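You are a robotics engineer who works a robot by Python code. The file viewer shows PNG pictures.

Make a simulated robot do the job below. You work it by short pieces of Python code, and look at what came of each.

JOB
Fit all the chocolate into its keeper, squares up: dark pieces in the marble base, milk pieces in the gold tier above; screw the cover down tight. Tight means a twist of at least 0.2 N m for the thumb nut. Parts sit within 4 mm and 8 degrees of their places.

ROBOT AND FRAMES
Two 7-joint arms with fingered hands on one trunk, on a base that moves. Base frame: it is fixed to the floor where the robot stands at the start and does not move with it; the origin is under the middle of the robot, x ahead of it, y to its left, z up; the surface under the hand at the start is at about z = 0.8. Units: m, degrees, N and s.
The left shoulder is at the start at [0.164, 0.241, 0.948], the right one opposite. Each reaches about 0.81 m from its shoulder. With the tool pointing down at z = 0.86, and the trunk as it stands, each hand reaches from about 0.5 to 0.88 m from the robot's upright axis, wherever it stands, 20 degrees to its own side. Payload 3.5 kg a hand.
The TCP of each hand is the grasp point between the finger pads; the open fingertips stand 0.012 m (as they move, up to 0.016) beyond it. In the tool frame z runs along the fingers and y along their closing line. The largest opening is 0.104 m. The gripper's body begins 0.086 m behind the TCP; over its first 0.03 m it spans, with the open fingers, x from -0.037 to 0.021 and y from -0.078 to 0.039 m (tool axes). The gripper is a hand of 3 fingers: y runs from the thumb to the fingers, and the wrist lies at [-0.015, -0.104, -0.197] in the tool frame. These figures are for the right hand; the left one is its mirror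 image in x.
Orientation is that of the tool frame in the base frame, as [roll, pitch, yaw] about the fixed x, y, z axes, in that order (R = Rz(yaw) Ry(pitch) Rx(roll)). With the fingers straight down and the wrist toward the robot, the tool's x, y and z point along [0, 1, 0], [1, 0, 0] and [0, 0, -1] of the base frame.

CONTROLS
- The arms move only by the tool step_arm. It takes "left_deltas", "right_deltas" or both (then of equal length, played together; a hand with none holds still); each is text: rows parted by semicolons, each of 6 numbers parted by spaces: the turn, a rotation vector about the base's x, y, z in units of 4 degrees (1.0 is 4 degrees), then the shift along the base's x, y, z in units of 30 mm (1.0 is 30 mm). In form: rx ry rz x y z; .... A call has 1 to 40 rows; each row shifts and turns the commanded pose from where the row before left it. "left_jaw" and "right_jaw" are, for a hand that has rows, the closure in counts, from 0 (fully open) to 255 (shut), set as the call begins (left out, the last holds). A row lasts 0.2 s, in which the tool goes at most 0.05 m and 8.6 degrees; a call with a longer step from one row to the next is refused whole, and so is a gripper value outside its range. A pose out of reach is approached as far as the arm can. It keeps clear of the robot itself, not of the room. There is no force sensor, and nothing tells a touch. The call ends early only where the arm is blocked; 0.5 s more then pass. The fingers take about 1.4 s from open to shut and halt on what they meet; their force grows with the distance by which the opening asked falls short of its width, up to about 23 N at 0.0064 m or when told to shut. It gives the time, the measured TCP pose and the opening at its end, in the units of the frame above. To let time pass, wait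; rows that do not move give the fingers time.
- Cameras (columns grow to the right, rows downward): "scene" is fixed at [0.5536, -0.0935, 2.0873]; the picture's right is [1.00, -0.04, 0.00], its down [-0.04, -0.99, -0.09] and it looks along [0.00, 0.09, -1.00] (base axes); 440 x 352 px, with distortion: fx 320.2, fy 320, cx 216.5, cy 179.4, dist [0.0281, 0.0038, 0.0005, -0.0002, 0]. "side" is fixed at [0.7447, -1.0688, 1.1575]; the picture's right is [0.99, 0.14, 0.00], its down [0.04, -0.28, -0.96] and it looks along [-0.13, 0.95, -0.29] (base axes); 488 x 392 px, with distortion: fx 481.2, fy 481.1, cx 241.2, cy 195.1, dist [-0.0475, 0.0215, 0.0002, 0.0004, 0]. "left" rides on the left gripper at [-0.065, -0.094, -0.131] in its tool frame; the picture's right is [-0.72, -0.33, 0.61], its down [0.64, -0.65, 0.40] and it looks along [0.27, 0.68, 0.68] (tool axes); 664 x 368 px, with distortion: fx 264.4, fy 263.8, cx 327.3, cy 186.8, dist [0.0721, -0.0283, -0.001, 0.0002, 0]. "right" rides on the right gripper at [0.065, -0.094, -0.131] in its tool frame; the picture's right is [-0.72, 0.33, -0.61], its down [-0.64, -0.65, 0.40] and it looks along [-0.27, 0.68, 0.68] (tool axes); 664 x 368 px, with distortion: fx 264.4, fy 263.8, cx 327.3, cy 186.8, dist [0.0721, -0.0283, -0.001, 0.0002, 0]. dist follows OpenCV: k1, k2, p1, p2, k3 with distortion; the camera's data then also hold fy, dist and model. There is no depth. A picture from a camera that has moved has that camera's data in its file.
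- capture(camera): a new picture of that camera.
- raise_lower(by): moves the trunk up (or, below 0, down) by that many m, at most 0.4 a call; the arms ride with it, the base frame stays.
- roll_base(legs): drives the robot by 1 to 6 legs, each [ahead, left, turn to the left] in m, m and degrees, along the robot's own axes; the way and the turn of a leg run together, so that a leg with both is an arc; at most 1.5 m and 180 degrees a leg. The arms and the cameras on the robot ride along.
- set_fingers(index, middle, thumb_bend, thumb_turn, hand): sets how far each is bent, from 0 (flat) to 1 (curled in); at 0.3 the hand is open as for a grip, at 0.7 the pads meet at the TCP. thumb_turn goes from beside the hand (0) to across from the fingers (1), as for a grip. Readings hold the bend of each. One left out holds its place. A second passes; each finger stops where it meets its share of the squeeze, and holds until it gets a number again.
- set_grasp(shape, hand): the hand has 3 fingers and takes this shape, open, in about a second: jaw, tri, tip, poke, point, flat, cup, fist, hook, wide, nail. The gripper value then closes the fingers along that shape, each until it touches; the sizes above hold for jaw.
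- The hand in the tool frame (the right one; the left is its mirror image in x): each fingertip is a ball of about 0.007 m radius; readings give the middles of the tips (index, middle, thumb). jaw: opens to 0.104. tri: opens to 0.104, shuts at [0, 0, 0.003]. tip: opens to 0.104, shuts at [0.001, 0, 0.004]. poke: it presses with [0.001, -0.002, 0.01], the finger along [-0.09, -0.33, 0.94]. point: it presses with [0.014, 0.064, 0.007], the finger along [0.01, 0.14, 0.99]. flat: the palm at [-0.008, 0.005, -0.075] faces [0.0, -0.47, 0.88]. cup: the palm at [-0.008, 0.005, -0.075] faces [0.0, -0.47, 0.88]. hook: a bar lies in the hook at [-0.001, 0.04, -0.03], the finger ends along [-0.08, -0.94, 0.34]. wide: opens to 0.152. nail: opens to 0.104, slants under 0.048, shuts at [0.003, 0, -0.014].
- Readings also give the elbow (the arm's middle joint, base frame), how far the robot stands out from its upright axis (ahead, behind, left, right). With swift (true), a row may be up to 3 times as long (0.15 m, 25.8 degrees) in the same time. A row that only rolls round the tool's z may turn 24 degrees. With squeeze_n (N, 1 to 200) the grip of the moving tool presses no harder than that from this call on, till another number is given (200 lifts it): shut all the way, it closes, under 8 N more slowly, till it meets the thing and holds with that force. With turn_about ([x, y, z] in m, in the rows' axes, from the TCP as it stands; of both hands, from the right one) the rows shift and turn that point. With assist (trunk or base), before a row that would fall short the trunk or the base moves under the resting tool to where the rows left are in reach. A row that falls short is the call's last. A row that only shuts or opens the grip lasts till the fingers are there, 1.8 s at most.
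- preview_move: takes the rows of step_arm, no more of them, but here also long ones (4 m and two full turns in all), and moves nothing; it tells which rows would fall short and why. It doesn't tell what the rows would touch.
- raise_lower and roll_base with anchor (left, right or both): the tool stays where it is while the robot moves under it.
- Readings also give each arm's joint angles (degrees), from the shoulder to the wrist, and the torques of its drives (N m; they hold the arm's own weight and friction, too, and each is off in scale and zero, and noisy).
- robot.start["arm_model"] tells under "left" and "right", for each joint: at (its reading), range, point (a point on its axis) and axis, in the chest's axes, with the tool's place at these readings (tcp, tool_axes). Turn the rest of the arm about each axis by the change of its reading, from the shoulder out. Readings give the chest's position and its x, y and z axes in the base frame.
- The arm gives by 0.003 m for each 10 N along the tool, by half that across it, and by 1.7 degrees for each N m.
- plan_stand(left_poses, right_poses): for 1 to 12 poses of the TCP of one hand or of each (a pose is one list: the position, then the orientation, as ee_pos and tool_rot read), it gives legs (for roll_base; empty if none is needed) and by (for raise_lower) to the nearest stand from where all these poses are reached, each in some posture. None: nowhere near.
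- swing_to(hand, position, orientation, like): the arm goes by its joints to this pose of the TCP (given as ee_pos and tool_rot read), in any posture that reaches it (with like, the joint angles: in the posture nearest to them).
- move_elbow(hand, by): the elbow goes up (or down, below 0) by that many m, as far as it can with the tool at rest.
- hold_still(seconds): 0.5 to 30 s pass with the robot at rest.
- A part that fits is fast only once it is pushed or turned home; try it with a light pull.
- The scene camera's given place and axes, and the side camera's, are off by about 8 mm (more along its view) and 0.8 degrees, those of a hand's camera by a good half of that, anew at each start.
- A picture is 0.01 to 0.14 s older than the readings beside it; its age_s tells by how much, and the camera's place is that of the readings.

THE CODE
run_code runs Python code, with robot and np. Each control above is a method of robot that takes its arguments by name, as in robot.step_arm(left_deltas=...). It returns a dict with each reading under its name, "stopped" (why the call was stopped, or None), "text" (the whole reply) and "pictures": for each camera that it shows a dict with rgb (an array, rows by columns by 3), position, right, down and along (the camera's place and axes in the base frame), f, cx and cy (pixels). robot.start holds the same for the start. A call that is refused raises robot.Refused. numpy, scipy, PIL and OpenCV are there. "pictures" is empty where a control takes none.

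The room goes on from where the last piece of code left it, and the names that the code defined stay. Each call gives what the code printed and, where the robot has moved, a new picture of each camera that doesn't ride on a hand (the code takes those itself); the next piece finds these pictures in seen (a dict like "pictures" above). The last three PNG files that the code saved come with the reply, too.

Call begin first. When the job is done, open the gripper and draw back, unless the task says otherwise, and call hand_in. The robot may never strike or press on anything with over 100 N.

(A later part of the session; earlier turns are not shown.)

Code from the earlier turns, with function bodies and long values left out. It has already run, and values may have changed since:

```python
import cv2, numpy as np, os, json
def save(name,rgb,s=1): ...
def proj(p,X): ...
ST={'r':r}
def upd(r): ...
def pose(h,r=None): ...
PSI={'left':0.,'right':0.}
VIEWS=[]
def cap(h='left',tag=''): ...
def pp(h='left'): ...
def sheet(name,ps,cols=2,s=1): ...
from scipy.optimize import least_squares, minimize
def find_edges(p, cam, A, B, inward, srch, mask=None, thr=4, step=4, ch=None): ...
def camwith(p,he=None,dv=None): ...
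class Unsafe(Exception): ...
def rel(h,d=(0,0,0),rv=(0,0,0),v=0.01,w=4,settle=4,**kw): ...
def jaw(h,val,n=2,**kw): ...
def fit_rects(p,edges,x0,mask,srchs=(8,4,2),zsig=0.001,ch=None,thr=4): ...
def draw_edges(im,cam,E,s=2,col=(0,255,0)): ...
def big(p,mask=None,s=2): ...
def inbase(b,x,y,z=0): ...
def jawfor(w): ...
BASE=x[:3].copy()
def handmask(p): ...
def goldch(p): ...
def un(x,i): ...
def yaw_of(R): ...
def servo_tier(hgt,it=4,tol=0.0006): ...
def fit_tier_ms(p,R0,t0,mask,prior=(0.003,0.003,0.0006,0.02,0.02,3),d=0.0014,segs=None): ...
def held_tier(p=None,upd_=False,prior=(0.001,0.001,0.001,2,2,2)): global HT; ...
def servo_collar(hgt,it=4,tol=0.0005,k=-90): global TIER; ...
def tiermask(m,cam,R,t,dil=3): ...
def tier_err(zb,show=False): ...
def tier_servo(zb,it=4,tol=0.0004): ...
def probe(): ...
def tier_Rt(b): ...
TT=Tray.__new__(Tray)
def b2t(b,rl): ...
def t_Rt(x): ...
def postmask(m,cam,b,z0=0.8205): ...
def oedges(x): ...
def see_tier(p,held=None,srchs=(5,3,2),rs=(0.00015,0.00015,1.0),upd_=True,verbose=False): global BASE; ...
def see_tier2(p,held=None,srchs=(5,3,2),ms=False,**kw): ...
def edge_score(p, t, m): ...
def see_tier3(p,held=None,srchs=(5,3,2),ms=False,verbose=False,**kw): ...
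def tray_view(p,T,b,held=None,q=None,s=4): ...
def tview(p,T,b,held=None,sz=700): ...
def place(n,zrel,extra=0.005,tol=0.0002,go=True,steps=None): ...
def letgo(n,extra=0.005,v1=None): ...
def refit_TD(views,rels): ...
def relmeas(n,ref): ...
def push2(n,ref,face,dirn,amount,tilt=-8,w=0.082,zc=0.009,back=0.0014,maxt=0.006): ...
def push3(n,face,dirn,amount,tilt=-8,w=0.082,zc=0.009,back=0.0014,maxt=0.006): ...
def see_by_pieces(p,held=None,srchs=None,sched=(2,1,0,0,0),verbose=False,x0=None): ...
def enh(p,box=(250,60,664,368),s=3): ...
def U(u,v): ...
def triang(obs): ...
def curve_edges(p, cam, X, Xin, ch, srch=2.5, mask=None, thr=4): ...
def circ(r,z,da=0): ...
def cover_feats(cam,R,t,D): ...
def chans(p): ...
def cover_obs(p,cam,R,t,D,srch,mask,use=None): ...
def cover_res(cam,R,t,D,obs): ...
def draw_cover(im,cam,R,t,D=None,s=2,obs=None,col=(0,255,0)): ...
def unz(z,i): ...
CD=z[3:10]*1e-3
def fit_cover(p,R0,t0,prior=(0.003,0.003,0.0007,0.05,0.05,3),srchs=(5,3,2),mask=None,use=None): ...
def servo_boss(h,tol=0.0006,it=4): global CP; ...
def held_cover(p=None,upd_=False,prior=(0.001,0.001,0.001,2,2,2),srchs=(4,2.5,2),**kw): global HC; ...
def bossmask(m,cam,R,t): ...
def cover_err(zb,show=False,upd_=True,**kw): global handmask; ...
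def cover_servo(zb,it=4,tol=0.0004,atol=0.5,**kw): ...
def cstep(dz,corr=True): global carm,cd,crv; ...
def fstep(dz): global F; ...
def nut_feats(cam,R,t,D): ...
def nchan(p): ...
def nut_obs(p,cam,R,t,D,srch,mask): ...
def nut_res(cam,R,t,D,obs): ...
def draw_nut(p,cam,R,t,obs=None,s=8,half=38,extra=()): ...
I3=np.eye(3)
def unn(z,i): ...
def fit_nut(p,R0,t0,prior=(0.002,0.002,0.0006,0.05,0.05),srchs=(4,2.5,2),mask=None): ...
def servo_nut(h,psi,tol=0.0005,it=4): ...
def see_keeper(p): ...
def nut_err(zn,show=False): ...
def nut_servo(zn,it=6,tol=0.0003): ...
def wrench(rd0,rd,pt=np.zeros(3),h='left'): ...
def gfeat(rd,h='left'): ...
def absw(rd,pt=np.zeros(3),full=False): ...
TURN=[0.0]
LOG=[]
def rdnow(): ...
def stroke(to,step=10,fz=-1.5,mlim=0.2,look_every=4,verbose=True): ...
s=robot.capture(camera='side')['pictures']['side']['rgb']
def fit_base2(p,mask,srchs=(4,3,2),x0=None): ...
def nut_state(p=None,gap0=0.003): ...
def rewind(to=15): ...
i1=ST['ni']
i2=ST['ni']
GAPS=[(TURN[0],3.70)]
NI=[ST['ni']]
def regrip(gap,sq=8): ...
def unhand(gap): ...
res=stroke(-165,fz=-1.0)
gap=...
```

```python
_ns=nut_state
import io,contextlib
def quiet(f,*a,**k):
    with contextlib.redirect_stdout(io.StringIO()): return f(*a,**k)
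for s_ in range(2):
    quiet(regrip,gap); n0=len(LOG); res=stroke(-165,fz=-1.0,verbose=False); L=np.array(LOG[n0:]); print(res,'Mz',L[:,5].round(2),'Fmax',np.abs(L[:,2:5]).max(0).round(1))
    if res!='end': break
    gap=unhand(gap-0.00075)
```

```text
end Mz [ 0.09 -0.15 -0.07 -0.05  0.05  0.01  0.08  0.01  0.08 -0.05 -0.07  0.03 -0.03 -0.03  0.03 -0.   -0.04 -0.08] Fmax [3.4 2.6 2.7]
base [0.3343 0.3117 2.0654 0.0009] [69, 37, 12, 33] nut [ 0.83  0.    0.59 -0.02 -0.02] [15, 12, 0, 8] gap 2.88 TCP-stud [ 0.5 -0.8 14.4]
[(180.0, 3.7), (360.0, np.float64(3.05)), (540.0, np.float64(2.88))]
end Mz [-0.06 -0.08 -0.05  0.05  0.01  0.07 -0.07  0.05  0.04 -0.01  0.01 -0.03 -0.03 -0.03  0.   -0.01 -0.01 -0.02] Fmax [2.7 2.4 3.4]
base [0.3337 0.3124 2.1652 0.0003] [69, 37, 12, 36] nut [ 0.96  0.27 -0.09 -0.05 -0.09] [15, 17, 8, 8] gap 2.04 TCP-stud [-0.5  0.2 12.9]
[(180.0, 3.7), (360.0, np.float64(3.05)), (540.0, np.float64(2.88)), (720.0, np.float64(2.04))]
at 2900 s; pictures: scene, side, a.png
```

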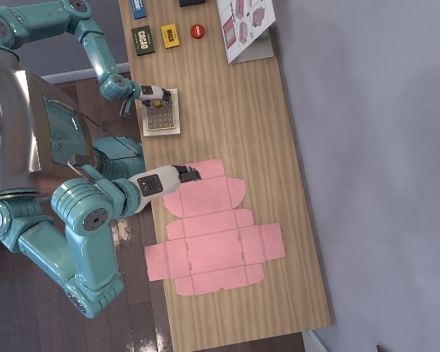

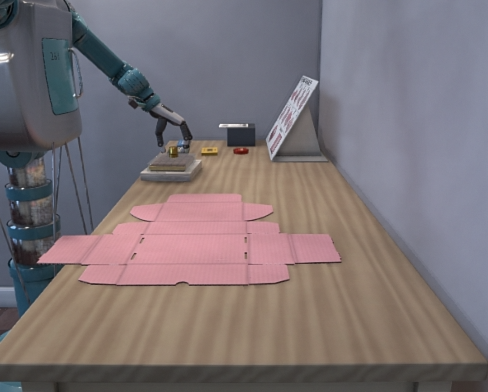

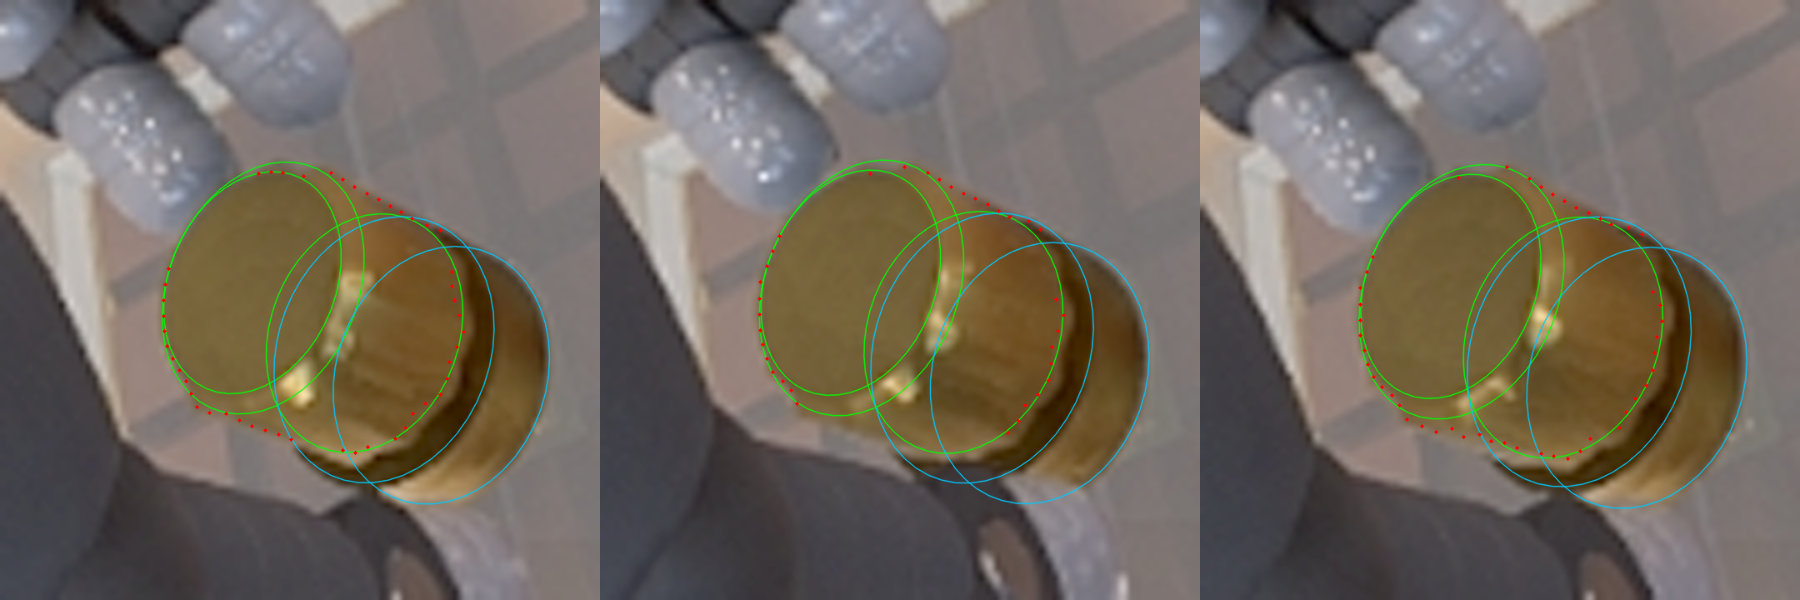

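```python
for s_ in range(3):
    quiet(regrip,gap); n0=len(LOG); res=stroke(-165,fz=-1.0,verbose=False,mlim=0.13); L=np.array(LOG[n0:]); print(res,'Mz',L[:,5].round(2),'Fmax',np.abs(L[:,2:5]).max(0).round(1))
    if res!='end': break
    gap=unhand(gap-0.0005)
    if L[-6:,5].mean()<-0.07: break
print(TURN,PSI['left'])
```

```text
end Mz [-0.08 -0.01  0.02  0.    0.06  0.06  0.05  0.02  0.11 -0.03 -0.02 -0.1   0.01  0.03 -0.01 -0.02 -0.03 -0.07] Fmax [3.  3.  4.9]
base [0.3344 0.3117 2.0538 0.0003] [69, 37, 11, 35] nut [ 0.93  0.42 -0.14 -0.06 -0.13] [18, 17, 5, 8] gap 1.40 TCP-stud [-0.4 -0.7 12.5]
[(180.0, 3.7), (360.0, np.float64(3.05)), (540.0, np.float64(2.88)), (720.0, np.float64(2.04)), (900.0, np.float64(1.4))]
end Mz [ 0.02  0.01  0.01  0.06 -0.   -0.    0.1   0.02  0.   -0.03  0.   -0.05  0.03  0.04 -0.01 -0.01 -0.03  0.02] Fmax [2.7 2.8 3.5]
base [0.3344 0.3112 2.2354 0.0003] [68, 37, 11, 38] nut [-1.76 -2.39  1.01 -0.05 -0.02] [13, 16, 1, 8] gap 1.92 TCP-stud [-1.4 -2.  11.4]
[(180.0, 3.7), (360.0, np.float64(3.05)), (540.0, np.float64(2.88)), (720.0, np.float64(2.04)), (900.0, np.float64(1.4)), (1080.0, np.float64(1.92))]
end Mz [ 0.03  0.05  0.01  0.08  0.03  0.14 -0.03  0.05  0.01 -0.04 -0.02  0.01  0.06  0.03 -0.01 -0.1   0.03 -0.02] Fmax [3.7 3.5 6.9]
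base [0.3339 0.3114 2.1382 0.0008] [68, 37, 13, 41] nut [-2.13 -3.04  1.49  0.01  0.06] [14, 18, 5, 8] gap 2.91 TCP-stud [-2.1  0.6 12.7]
[(180.0, 3.7), (360.0, np.float64(3.05)), (540.0, np.float64(2.88)), (720.0, np.float64(2.04)), (900.0, np.float64(1.4)), (1080.0, np.float64(1.92)), (1260.0, np.float64(2.91))]
[1260.0] 15.099912733493113
at 3018 s; pictures: scene, side, a.png
```

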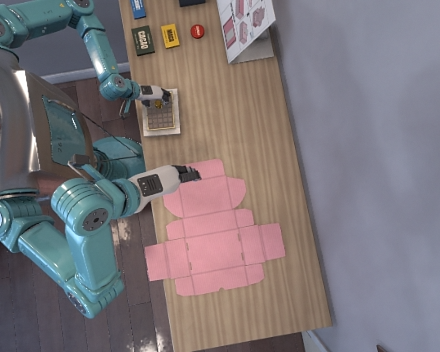

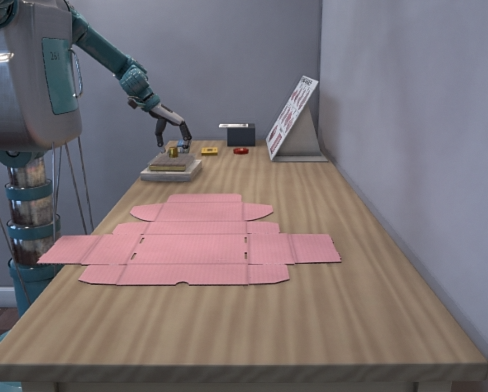

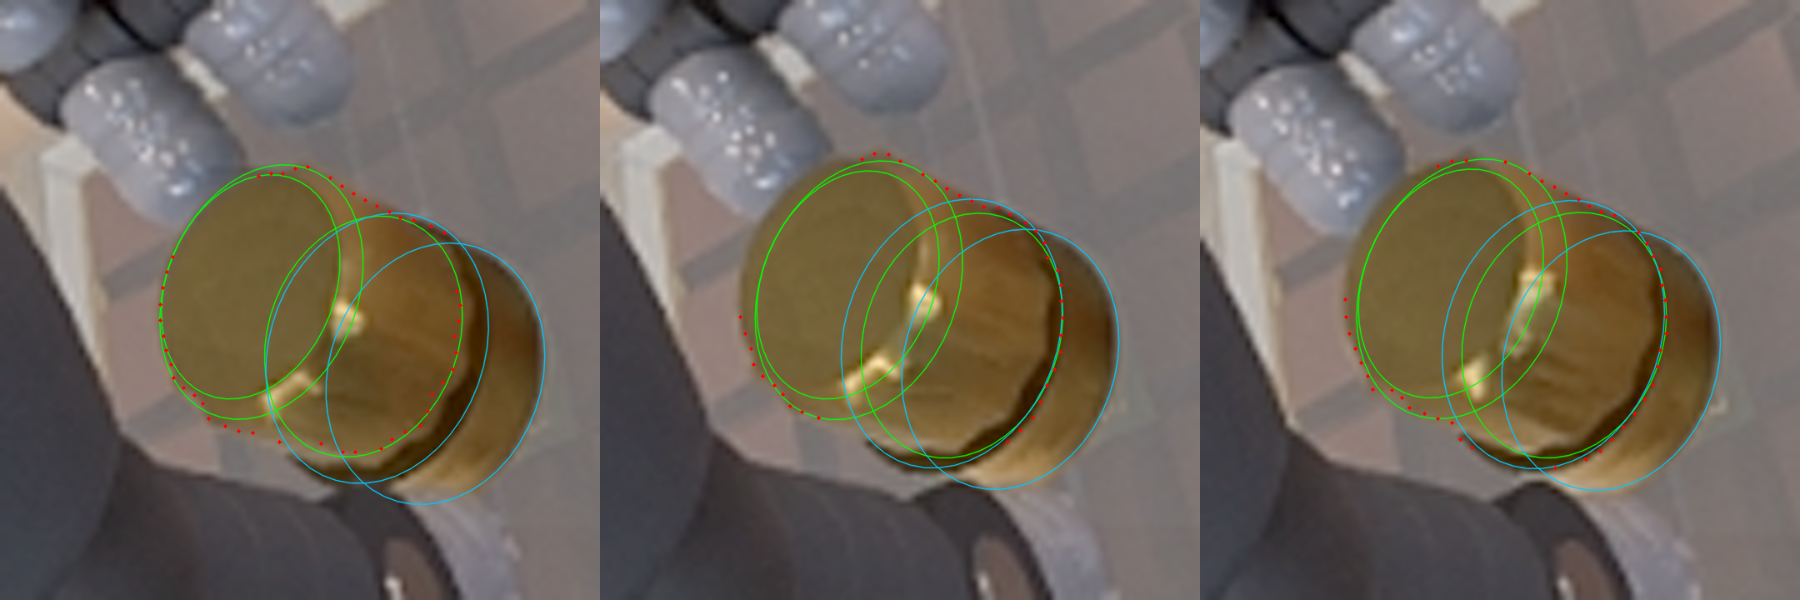

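```python
_no=nut_obs
def nut_obs(p,cam,R,t,D,srch,mask):
    o=_no(p,cam,R,t,D,srch,mask); o[1]=np.zeros((0,5)); o[2]=o[2][o[2][:,0]>3]; o[3]=o[3][o[3][:,0]>3]; return o
p,b,t=nut_state(gap0=0.0005); gap=0.0005
for s_ in range(3):
    quiet(regrip,0.0008,sq=12); n0=len(LOG); res=stroke(-165,fz=-1.0,verbose=False,mlim=0.13); L=np.array(LOG[n0:]); print(res,'Mz',L[:,5].round(2),'Fmax',np.abs(L[:,2:5]).max(0).round(1))
    if res!='end': break
    unhand(0.0003)
    if L[-6:,5].mean()<-0.07: break
print(TURN,PSI['left'])
```

```text
base [0.3339 0.3114 2.1365 0.0008] [68, 37, 13, 41] nut [ 0.27 -0.52  0.57  0.03  0.  ] [12, 0, 4, 4] gap 1.07 TCP-stud [-2.1  0.6 12.7]
end Mz [-0.04 -0.    0.03  0.06  0.01 -0.01  0.01 -0.   -0.01  0.06  0.01 -0.04  0.04 -0.02 -0.02 -0.04 -0.01  0.03] Fmax [2.7 3.5 4.2]
base [0.334  0.3118 2.1138 0.0008] [71, 38, 13, 34] nut [ 0.14 -0.15 -0.08  0.05  0.  ] [16, 0, 4, 4] gap 0.22 TCP-stud [-0.2  1.3  9.6]
[(180.0, 3.7), (360.0, np.float64(3.05)), (540.0, np.float64(2.88)), (720.0, np.float64(2.04)), (900.0, np.float64(1.4)), (1080.0, np.float64(1.92)), (1260.0, np.float64(2.91)), (1440.0, np.float64(0.22))]
torque Mz [-0.02  0.09  0.06 -0.   -0.   -0.19 -0.2 ] Fmax [2.2 2.6 2.9]
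[1510.0] -54.60017453314671
at 3075 s; pictures: scene, side, a.png
```

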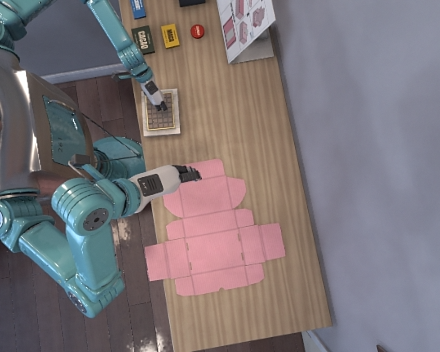

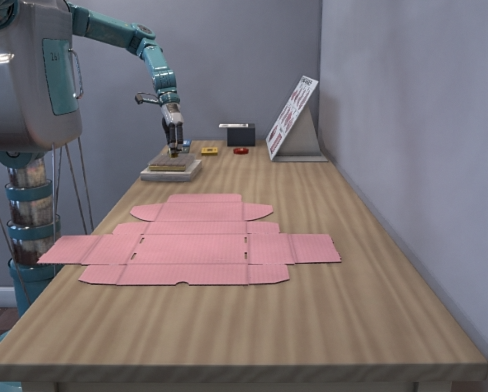

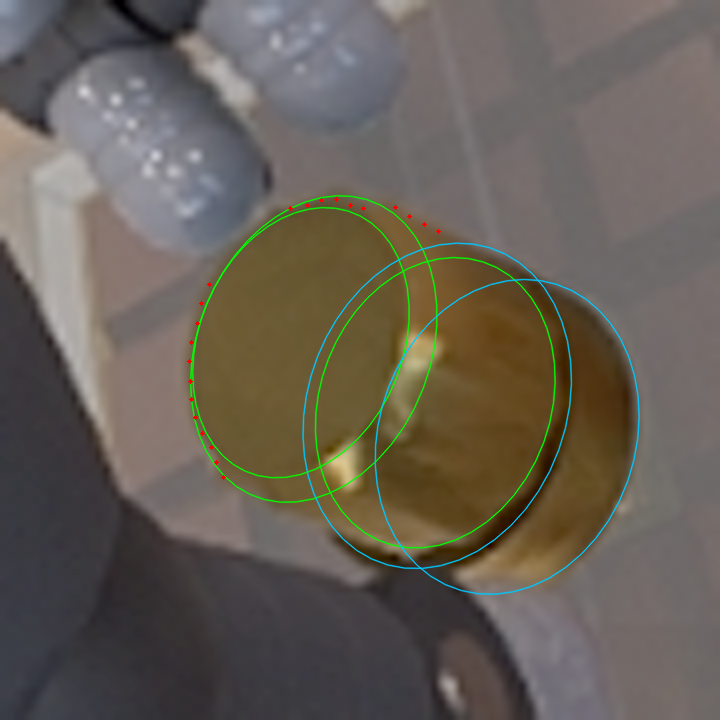

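```python
def wavg(k=8):
    W=[]; D=[]
    for i in range(k):
        upd(robot.hold_still(seconds=0.5)); x,sd,dt=absw(rdnow(),full=True); W.append(x[:4]); D.append(dt)
    W=np.array(W); print('F',W[:,:3].mean(0).round(1),'Mz %.3f +- %.3f (single %.3f)'%(W[:,3].mean(),W[:,3].std()/np.sqrt(k),sd[3]),'dt',np.mean(D,0).round(2)); return W.mean(0)
def keeper_now():
    p=cap(); cm=camwith(p); b0=np.r_[BASE,0]; m=handmask(p); S=inbase(b0,0,0.02,0)
    X=np.vstack([circ(0.015,0.850),circ(0.015,0.885)])+S; cv2.fillConvexPoly(m,cv2.convexHull(np.round(proj(cm,X)).astype(np.int32)),1)
    b,nn=fit_base2(p,tiermask(m,cm,*t_Rt(b2t(b0,TT.rel)),dil=1)); print('base',b.round(4),nn,'TCP-stud',((cm['TP']-inbase(b,0,0.02,0.8607+b[3]))*1000).round(1)); return p,b
W=wavg(); p,b=keeper_now(); pp(); print(ST['r']['left_elbow'],ST['r']['left_fingertips'])
save('l.png',draw_edges(big(p),camwith(p),oedges(b),col=(255,0,0)))
```

```text
F [ 1.  -1.8 -3.4] Mz -0.064 +- 0.010 (single 0.050) dt [-0.91 -0.62 -0.6   0.08 -0.09  0.06 -0.05]
base [ 0.3352  0.3107  2.0294 -0.0001] [38, 7, 12, 73] TCP-stud [-0.3 -2.  12.6]
3079.0 [0.3344, 0.329, 0.8733] [-179.9, 0.3, 35.4] [78.6, 48.4, -110.9, 110.5, 59.4, -27.5, 11.1] 0.0168
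[0.1419, 0.6227, 1.2016] [[-0.0076, 0.0122, 0.0035], [0.0093, 0.0124, 0.003], [0.0001, -0.0199, 0.0026]]
at 3079 s; pictures: scene, side, l.png
```

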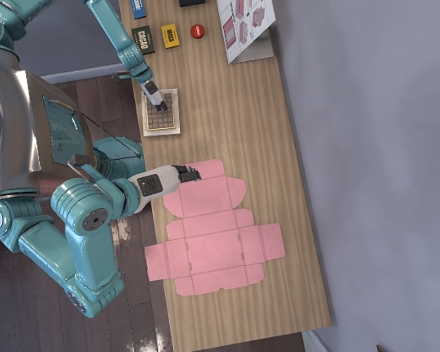

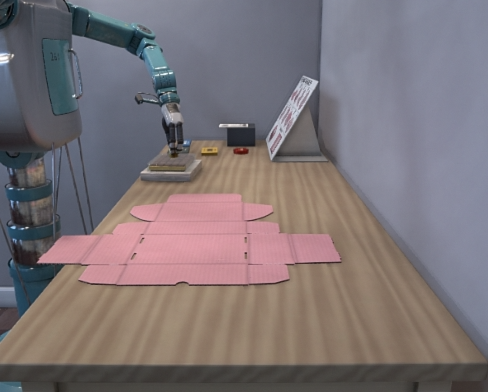

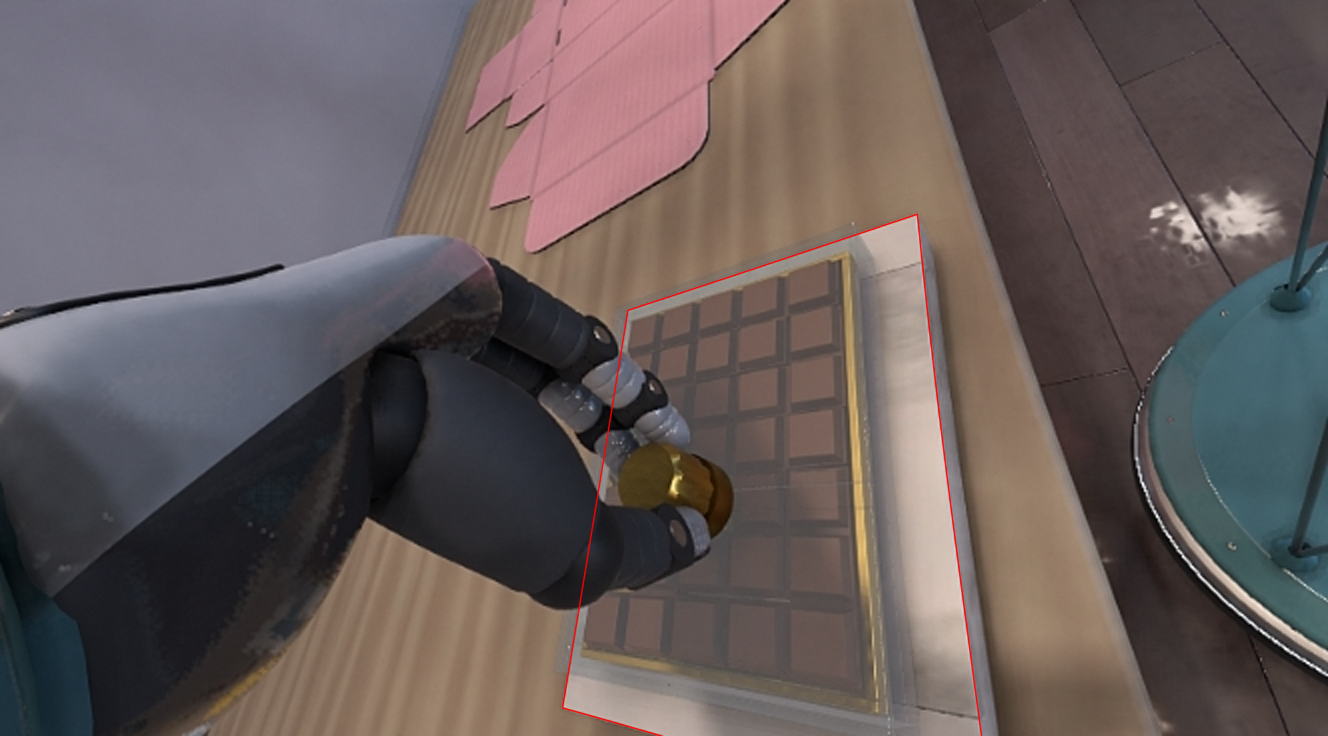

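```python
r=jaw('left',255,5,squeeze_n=200); print(r['left_width'],r['left_fingertips']); W=absw(rdnow()); print(W.round(2)); TI=[]
def tstep(da=4,fz=-3):
    global W
    cor=np.r_[-np.clip(W[:2],-4,4)*0.00012,np.clip(fz-W[2],-3,3)*0.00012]; rv=np.array([0,0,-da]); arm=pose('left')[1]@[0,-0.0012,0]
    r=rel('left',cor-np.cross(np.radians(rv),arm),rv,w=2,settle=0); TURN[0]+=da; x,sd,dt=absw(rdnow(),full=True); W=x[:4]
    p,b=quiet(keeper_now); TI.append(cv2.resize(p['rgb'][205:285,295:375],None,fx=5,fy=5,interpolation=cv2.INTER_CUBIC))
    print('%.0f psi %.1f'%(TURN[0],PSI['left']),W[:3].round(1),'Mz %.3f'%W[3],'dt7 %.2f'%dt[6],'base',b[:3].round(4),r['left_width']); return b
for k in range(8):
    b=tstep()
    if W[3]<-0.36 or b[2]<1.0 or np.abs(W[:2]).max()>6: break
sheet('a.png',[(255*(i/255.)**0.7).astype(np.uint8) for i in (TI+[TI[-1]*0]*8)[:8]],4)
```

```text
0.0136 [[-0.009, 0.0121, 0.0042], [0.0088, 0.0134, 0.0039], [0.0004, -0.0196, 0.0034]]
[ 1.81 -1.83 -3.95 -0.1 ]
1514 psi -58.3 [ 0.5 -1.9 -2.7] Mz -0.134 dt7 -0.08 base [0.3346 0.3112 2.1003] 0.0135
1518 psi -62.3 [ 0.7 -3.7 -1.5] Mz -0.075 dt7 0.01 base [0.3328 0.3107 1.9878] 0.0143
1522 psi -66.3 [-0.1 -2.8 -0.7] Mz -0.161 dt7 -0.06 base [0.335  0.3111 2.0267] 0.0139
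1526 psi -70.4 [-2.4 -2.3  0.8] Mz -0.189 dt7 -0.02 base [0.3347 0.3113 1.9805] 0.0137
1530 psi -74.5 [-2.7 -1.6  0.6] Mz -0.176 dt7 -0.02 base [0.3345 0.312  1.8809] 0.0137
1534 psi -78.4 [-3.1 -2.7 -3.9] Mz -0.087 dt7 0.04 base [0.3347 0.3121 1.8646] 0.0143
1538 psi -82.7 [-4.5 -1.7 -0.7] Mz -0.169 dt7 0.04 base [0.3349 0.3113 1.9656] 0.0143
1542 psi -86.3 [-1.1  0.4 -4.1] Mz -0.152 dt7 -0.10 base [0.3347 0.3104 1.9887] 0.0139
at 3086 s; pictures: scene, side, a.png
```

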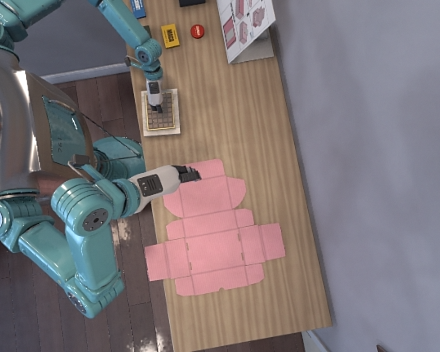

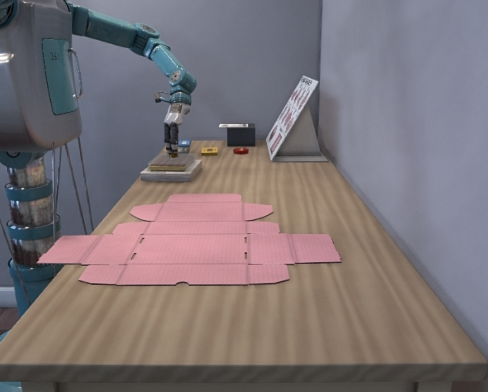

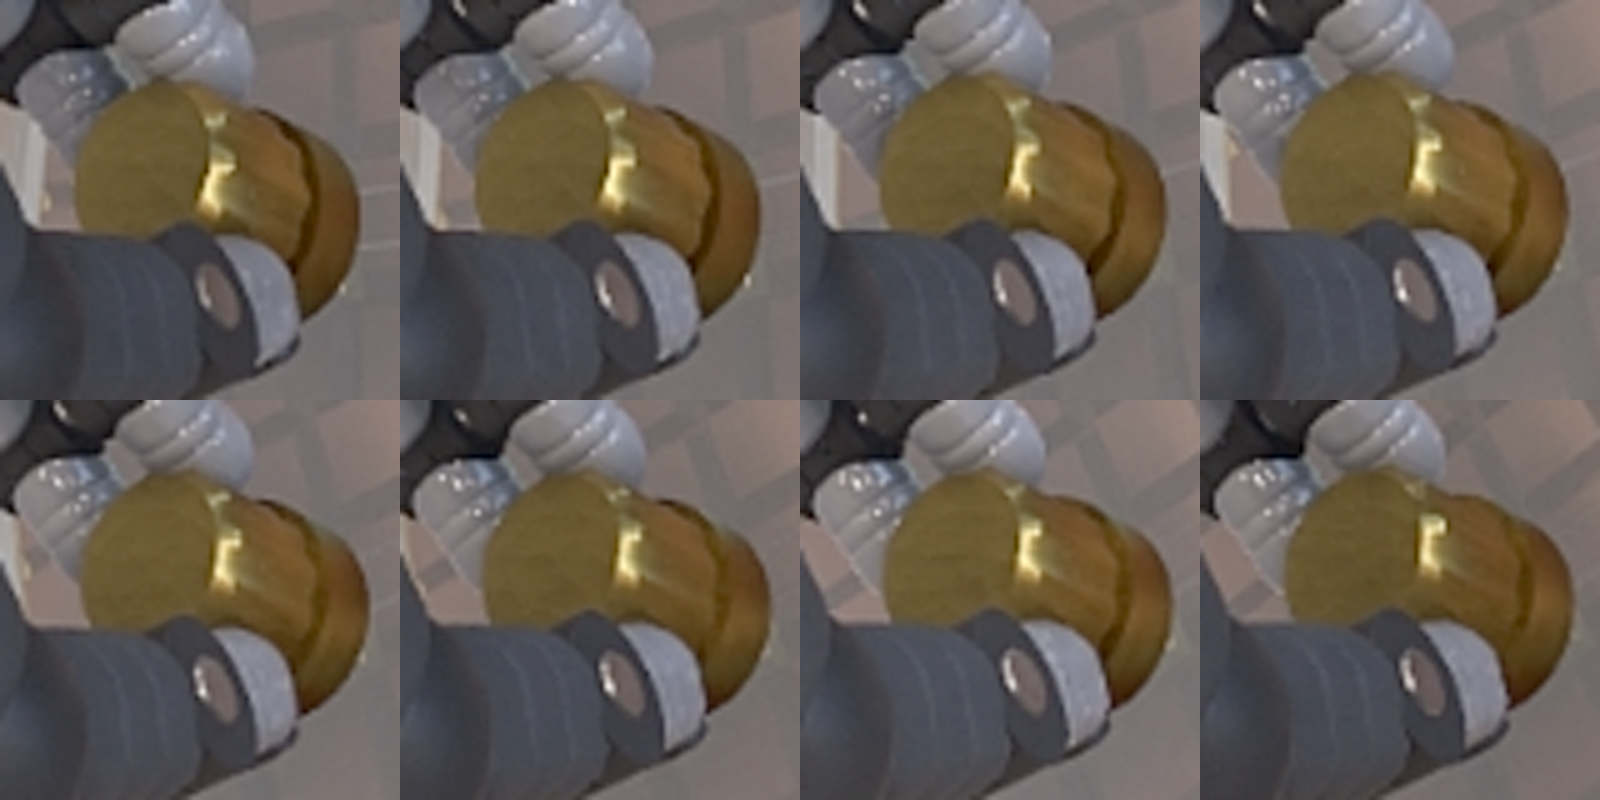

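```python
def nut_centre(p):
    cm=camwith(p); b0=np.r_[BASE,0]; m=handmask(p); S=inbase(b0,0,0.02,0)
    X=np.vstack([circ(0.015,0.850),circ(0.015,0.885)])+S; cv2.fillConvexPoly(m,cv2.convexHull(np.round(proj(cm,X)).astype(np.int32)),1)
    b,nn=fit_base2(p,tiermask(m,cm,*t_Rt(b2t(b0,TT.rel)),dil=1)); return cm,inbase(b,0,0.02,b[3]+0.8607),b
def unwrap(p,a0=-40,a1=160):
    cm,S,b=nut_centre(p); A=np.radians(np.arange(a0,a1,0.25)+b[2]); zz=np.arange(0.020,-0.004,-0.0002)
    X=np.stack(np.broadcast_arrays(S[0]+0.0122*np.cos(A)[None],S[1]+0.0122*np.sin(A)[None],S[2]+zz[:,None]),-1); uv=proj(cm,X.reshape(-1,3)).reshape(len(zz),len(A),2).astype(np.float32)
    im=cv2.remap(p['rgb'],uv[...,0],uv[...,1],cv2.INTER_CUBIC); im=np.clip(255*(im/255.)**0.7*1.3,0,255).astype(np.uint8)
    for a in range(a0,a1,10): cv2.line(im,(int((a-a0)*4),110),(int((a-a0)*4),119),(255,255,255),1)
    return im
TP8=[v for v in VIEWS[-9:]]
c=camwith(TP8[0])['position']-inbase(np.r_[BASE,0],0,0.02,0); print(np.degrees(np.arctan2(c[1],c[0])))
save('a.png',cv2.resize(np.vstack([unwrap(p,60,220) for p in TP8]),None,fx=1.5,fy=1.2,interpolation=cv2.INTER_CUBIC))
print([ (p['rd']['left_fingertips']) for p in TP8[::2]])
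```

```text
161.34970066677124
[[[-0.0076, 0.0122, 0.0035], [0.0093, 0.0124, 0.003], [0.0001, -0.0199, 0.0026]], [[-0.009, 0.0121, 0.0042], [0.0084, 0.0123, 0.0043], [0.0004, -0.0196, 0.0034]], [[-0.0085, 0.0129, 0.0041], [0.0084, 0.0123, 0.0043], [0.001, -0.0189, 0.0033]], [[-0.0082, 0.0137, 0.0035], [0.0096, 0.0107, 0.0029], [0.0001, -0.0188, 0.0034]], [[-0.0082, 0.0141, 0.0039], [0.0091, 0.0106, 0.0037], [-0.0007, -0.0184, 0.0026]]]
at 3086 s; pictures: a.png
```

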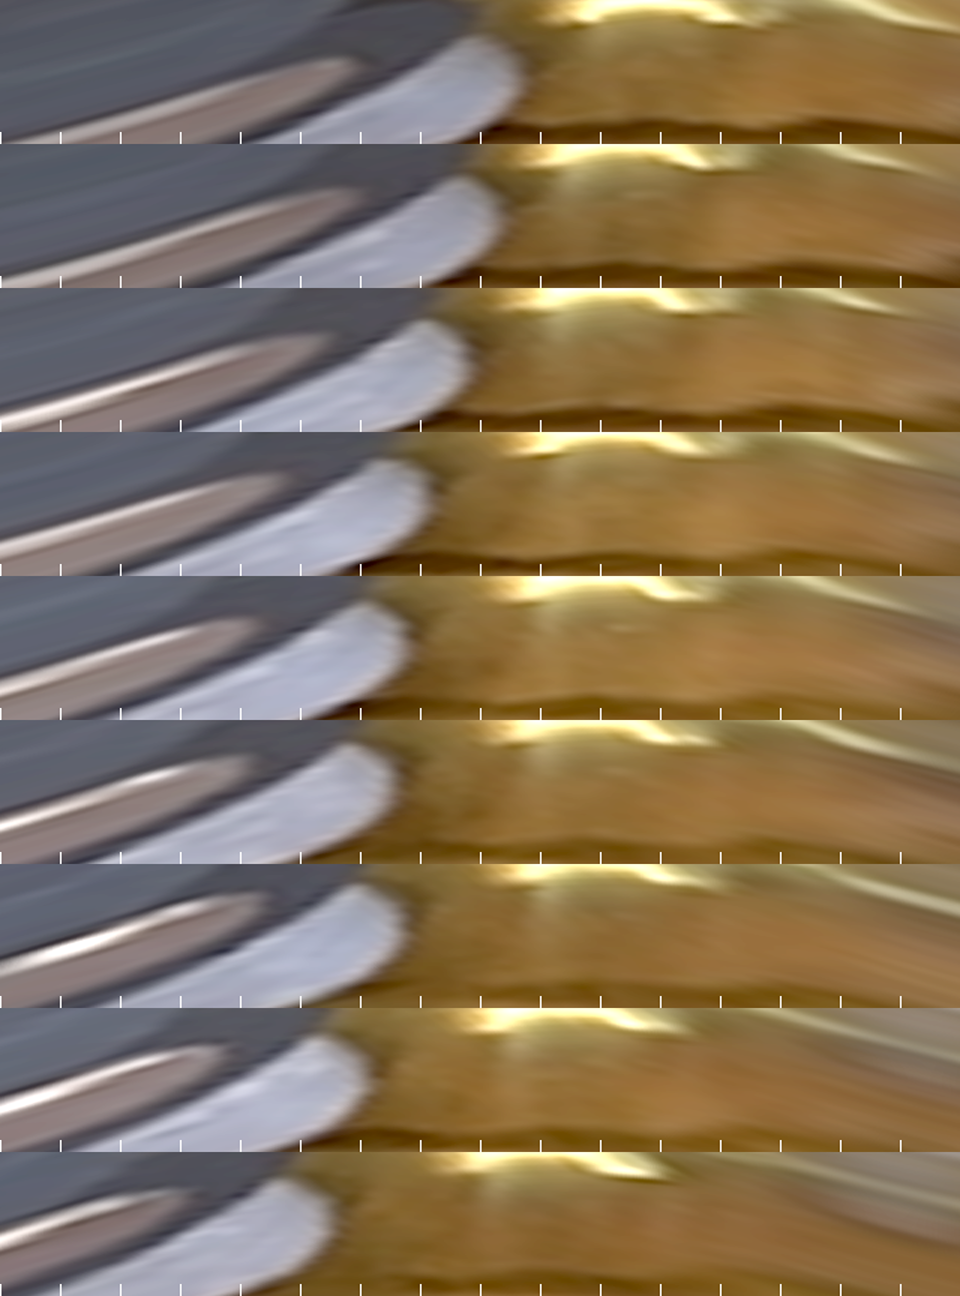

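```python
TI=[]; v0=len(VIEWS)
for k in range(8):
    b=tstep(8)
    if W[3]<-0.38 or b[2]<0.8 or np.abs(W[:2]).max()>6.5: break
TP8=VIEWS[v0-1:]
save('a.png',cv2.resize(np.vstack([unwrap(p,0,200) for p in TP8]),None,fx=1.5,fy=1.2,interpolation=cv2.INTER_CUBIC)); print([ (p['rd']['left_fingertips']) for p in TP8[::2]])
sheet('b.png',[(255*(i/255.)**0.7).astype(np.uint8) for i in (TI+[TI[-1]*0]*8)[:8]],4)
```

```text
1550 psi -94.4 [-3.2  2.5 -4. ] Mz -0.134 dt7 -0.02 base [0.3346 0.3111 1.9245] 0.0135
1558 psi -102.3 [-0.7  3.3 -2.7] Mz -0.272 dt7 -0.21 base [0.3354 0.31   2.0521] 0.014
1566 psi -110.3 [-0.9  1.8 -5.2] Mz -0.270 dt7 -0.17 base [0.3339 0.3119 2.093 ] 0.0141
1574 psi -118.3 [-3.4  2.7 -3.6] Mz -0.340 dt7 -0.12 base [0.334  0.3107 2.1791] 0.0134
1582 psi -126.3 [-3.5  5.9 -0.8] Mz -0.371 dt7 -0.06 base [0.3343 0.3112 2.1017] 0.0134
1590 psi -134.7 [-3.1  8.1 -2.1] Mz -0.268 dt7 0.06 base [0.3347 0.3109 2.1522] 0.0124
[[[-0.0082, 0.0141, 0.0039], [0.0091, 0.0106, 0.0037], [-0.0007, -0.0184, 0.0026]], [[-0.0082, 0.0141, 0.0039], [0.009, 0.0109, 0.0027], [0.0006, -0.0182, 0.0029]], [[-0.0109, 0.0141, 0.004], [0.0078, 0.0109, 0.0029], [0.0019, -0.0176, 0.0032]], [[-0.0107, 0.0137, 0.0042], [0.0091, 0.0081, 0.002], [0.0073, -0.0142, 0.0007]]]
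at 3094 s; pictures: scene, side, a.png, b.png
```

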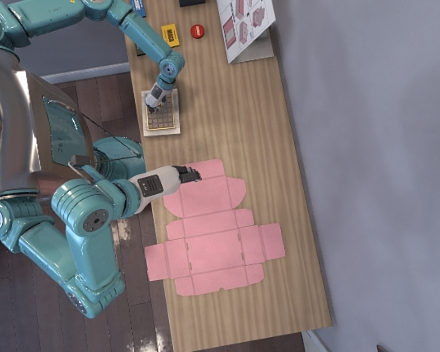

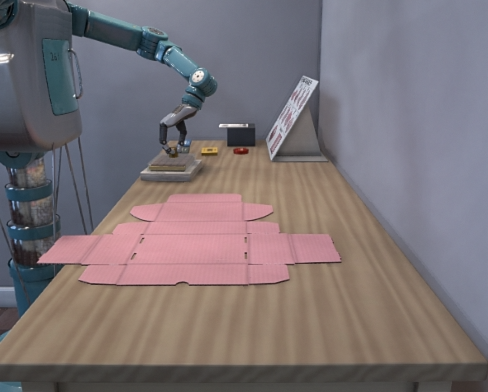

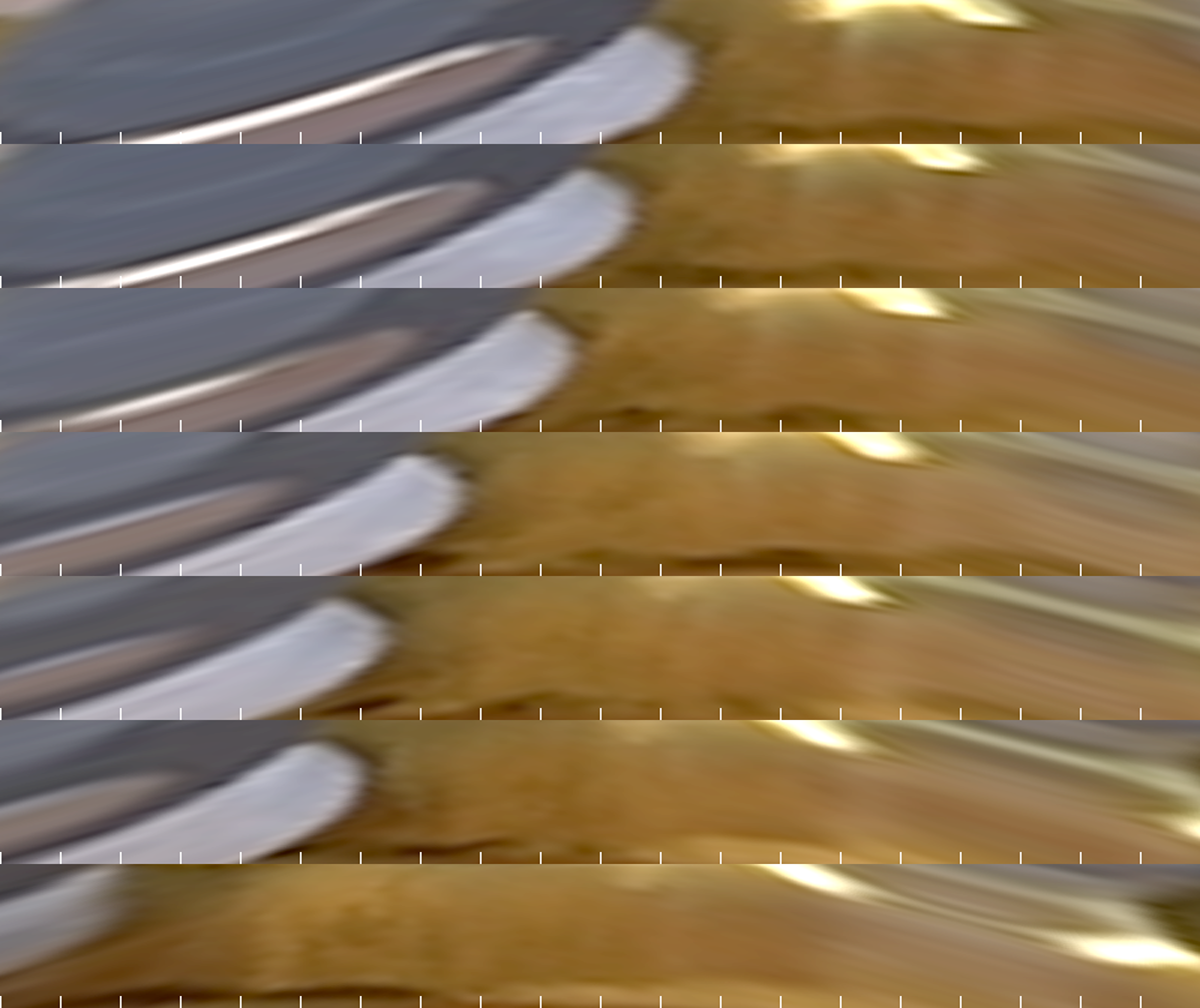

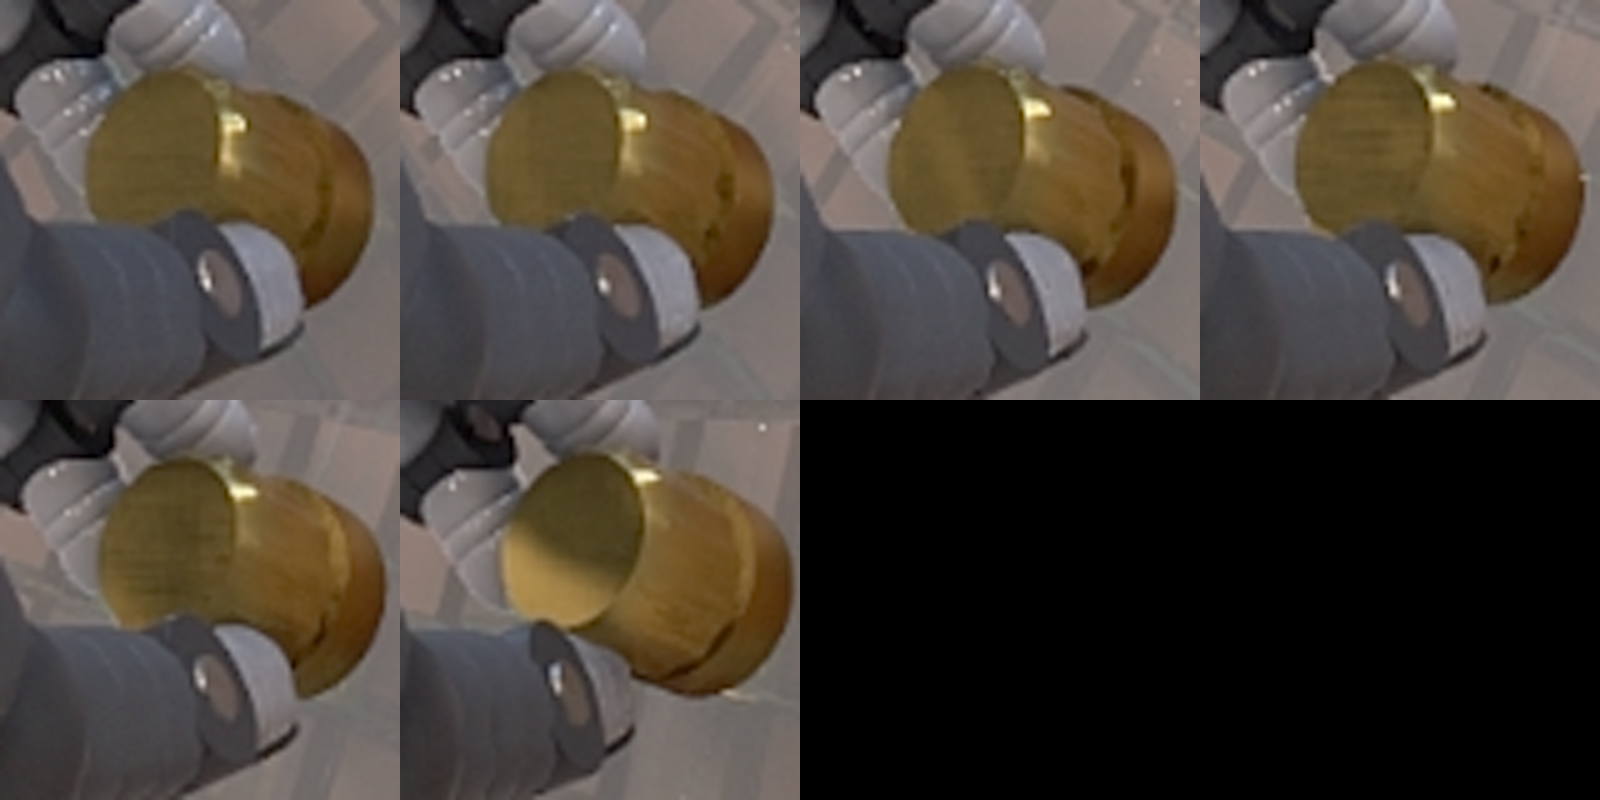

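```python
r=jaw('left',jawfor(0.044),7,squeeze_n=8); print(r['left_fingertips'],absw(rdnow()).round(2))
def centre(h=0.0122,it=5,tol=0.0004):
    for k in range(it):
        p=cap(); cm,S,b=nut_centre(p); d=S+[0,0,h]-(cm['TP']+cm['TR']@[0,-0.0012,0]); tl=np.degrees(np.cross(-cm['TR'][:,2],[0,0,1]))
        if np.abs(d).max()<tol or k==it-1: break
        if np.abs(d).max()>0.008: raise Unsafe('centre %s'%d)
        rel('left',d*np.where(np.abs(d)>0.0015,1,0.6),(tl[0]*0.5,tl[1]*0.5,0),v=0.002,settle=3)
    print('centre',k,(d*1000).round(1),'base',b.round(4)); return p
centre(it=3); rewind(-10); pA=centre(); nut_state(pA,gap0=0); pp(); print(ST['r']['left_elbow'])
save('b.png',cv2.resize(unwrap(pA,120,300),None,fx=1.5,fy=1.5,interpolation=cv2.INTER_CUBIC))
```

```text
[[-0.0086, 0.0294, 0.0042], [0.0087, 0.0285, 0.0038], [0.0001, -0.0302, 0.0032]] [ 0.22  0.14  0.4  -0.04]
centre 2 [-0.2 -0.4  0.1] base [ 0.3344  0.3108  2.1236 -0.0006]
centre 1 [-0.2  0.1 -0. ] base [0.334  0.3115 2.0981 0.0004]
base [0.334  0.3115 2.0981 0.0004] [55, 1, 15, 50] nut [ 0.03 -0.07  0.68  0.03 -0.03] [20, 0, 0, 4] gap 0.68 TCP-stud [ 1.3 -0.3 12.2]
3108.5 [0.335, 0.3316, 0.8737] [179.9, -0.3, 79.9] [58.2, 46.1, -92.3, 121.0, 17.7, -63.9, 71.2] 0.0451
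[0.1193, 0.6078, 1.1389]
at 3109 s; pictures: scene, side, a.png, b.png
```

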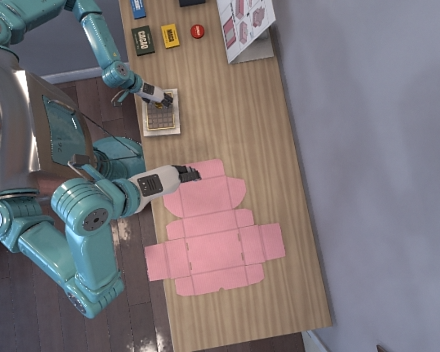

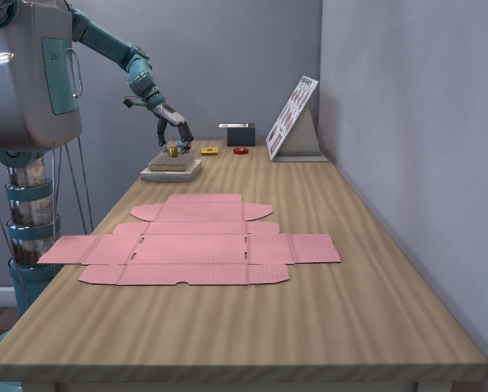

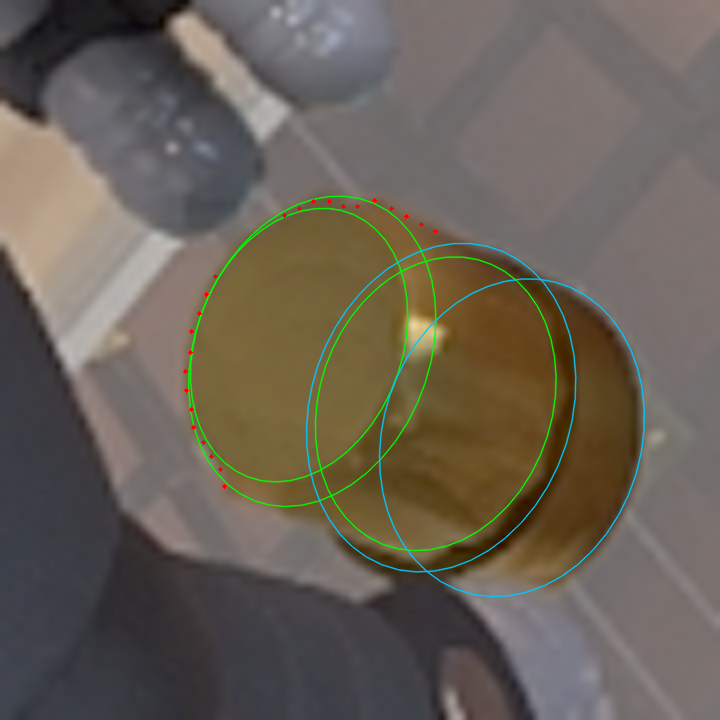

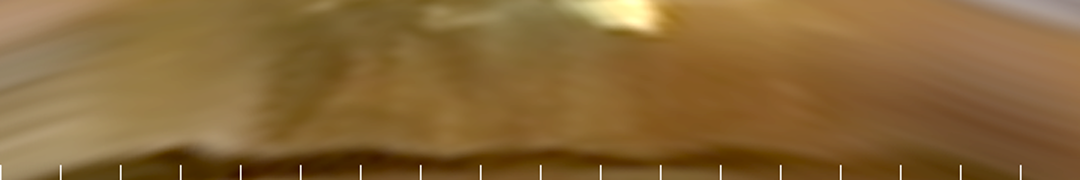

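```python
def test_stroke(n=6,da=5,loaded=False,stop=0.42):
    out=[]
    for k in range(n):
        rv=np.array([0,0,-da]); arm=pose('left')[1]@[0,-0.0012,0]; r=rel('left',-np.cross(np.radians(rv),arm),rv,w=2.5,settle=0)
        x,sd,dt=absw(rdnow(),pt=np.array([0,-0.0012,0]),full=True); s=''
        if loaded:
            p,b=quiet(keeper_now); s='base %.2f %s'%(b[2],r['left_fingertips'])
        out.append(x[:4]); print('psi %.0f'%PSI['left'],x[:3].round(1),'Mz %.3f (sd %.3f)'%(x[3],sd[3]),'dt',dt[4:].round(2),s)
        if loaded and (x[3]<-stop or np.abs(x[:2]).max()>7 or b[2]<0.8 or abs(r['left_fingertips'][2][0])>0.004): break
    return np.array(out)
Z0=test_stroke(); print('zero',Z0.mean(0).round(3)); rewind(-10); centre()
jaw('left',255,9,squeeze_n=2); r=jaw('left',255,6,squeeze_n=200); print(r['left_width'],r['left_fingertips'],absw(rdnow()).round(2))
Z1=test_stroke(loaded=True); print('net',(Z1[:,3]-Z0[:,3].mean()).round(2))
jaw('left',jawfor(0.044),7,squeeze_n=8); rewind(-10); pB=centre()
save('b.png',cv2.resize(np.vstack([unwrap(p,120,300) for p in (pA,pB)]),None,fx=1.5,fy=1.5,interpolation=cv2.INTER_CUBIC))
```

```text
psi -15 [ 0.2 -0.1 -0.9] Mz -0.099 (sd 0.043) dt [ 0.12  0.07 -0.06] 
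psi -20 [ 0.8 -0.7 -1.5] Mz 0.037 (sd 0.044) dt [-0.04  0.05  0.04] 
psi -25 [-0.2 -0.1 -0.2] Mz -0.110 (sd 0.044) dt [ 0.14  0.09 -0.06] 
psi -30 [ 0.6 -0.6 -1.5] Mz -0.074 (sd 0.044) dt [ 0.1   0.11 -0.02] 
psi -35 [ 1.5 -1.  -2. ] Mz 0.019 (sd 0.045) dt [-0.14  0.05  0.01] 
psi -40 [-0.  -0.5 -0.7] Mz -0.044 (sd 0.047) dt [ 0.1   0.05 -0.01] 
zero [ 0.477 -0.51  -1.136 -0.045]
centre 4 [-0.3  0.8 -0.3] base [ 0.3345  0.3119  1.9852 -0.0005]
0.0161 [[-0.0086, 0.012, 0.0036], [0.0102, 0.0123, 0.0036], [0.0, -0.0183, 0.0031]] [-0.7   1.42  1.75 -0.01]
psi -15 [0.6 2.1 2.4] Mz -0.112 (sd 0.043) dt [-0.35 -0.23 -0.13] base 2.08 [[-0.0097, 0.0116, 0.0042], [0.0083, 0.0118, 0.0037], [-0.0011, -0.019, 0.0037]]
psi -20 [ 0.1  0.1 -0.4] Mz -0.182 (sd 0.043) dt [ 0.02  0.08 -0.13] base 2.14 [[-0.0087, 0.0129, 0.0042], [0.0083, 0.0118, 0.0037], [-0.0011, -0.019, 0.0037]]
psi -24 [-2.6 -1.3  1.6] Mz -0.231 (sd 0.044) dt [ 0.5   0.53 -0.06] base 2.02 [[-0.0087, 0.0129, 0.0042], [0.0082, 0.0123, 0.0039], [-0.0015, -0.0191, 0.0029]]
psi -29 [-1.9 -1.8 -0.1] Mz -0.289 (sd 0.045) dt [ 0.42  0.5  -0.12] base 2.00 [[-0.0088, 0.0144, 0.0032], [0.0091, 0.011, 0.0034], [-0.001, -0.0172, 0.0029]]
psi -34 [-3.8 -1.5  1. ] Mz -0.356 (sd 0.046) dt [ 0.68  0.55 -0.12] base 2.02 [[-0.0088, 0.0144, 0.0032], [0.0091, 0.011, 0.0034], [-0.002, -0.0181, 0.0032]]
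psi -39 [-4.6 -1.3  1.1] Mz -0.328 (sd 0.047) dt [ 0.7   0.4  -0.11] base 2.02 [[-0.0088, 0.0144, 0.0032], [0.0095, 0.01, 0.0032], [-0.0022, -0.0178, 0.0018]]
net [-0.07 -0.14 -0.19 -0.24 -0.31 -0.28]
centre 3 [-0.1  0.   0.2] base [ 0.3331  0.3112  2.0481 -0.0002]
at 3135 s; pictures: scene, side, b.png
```

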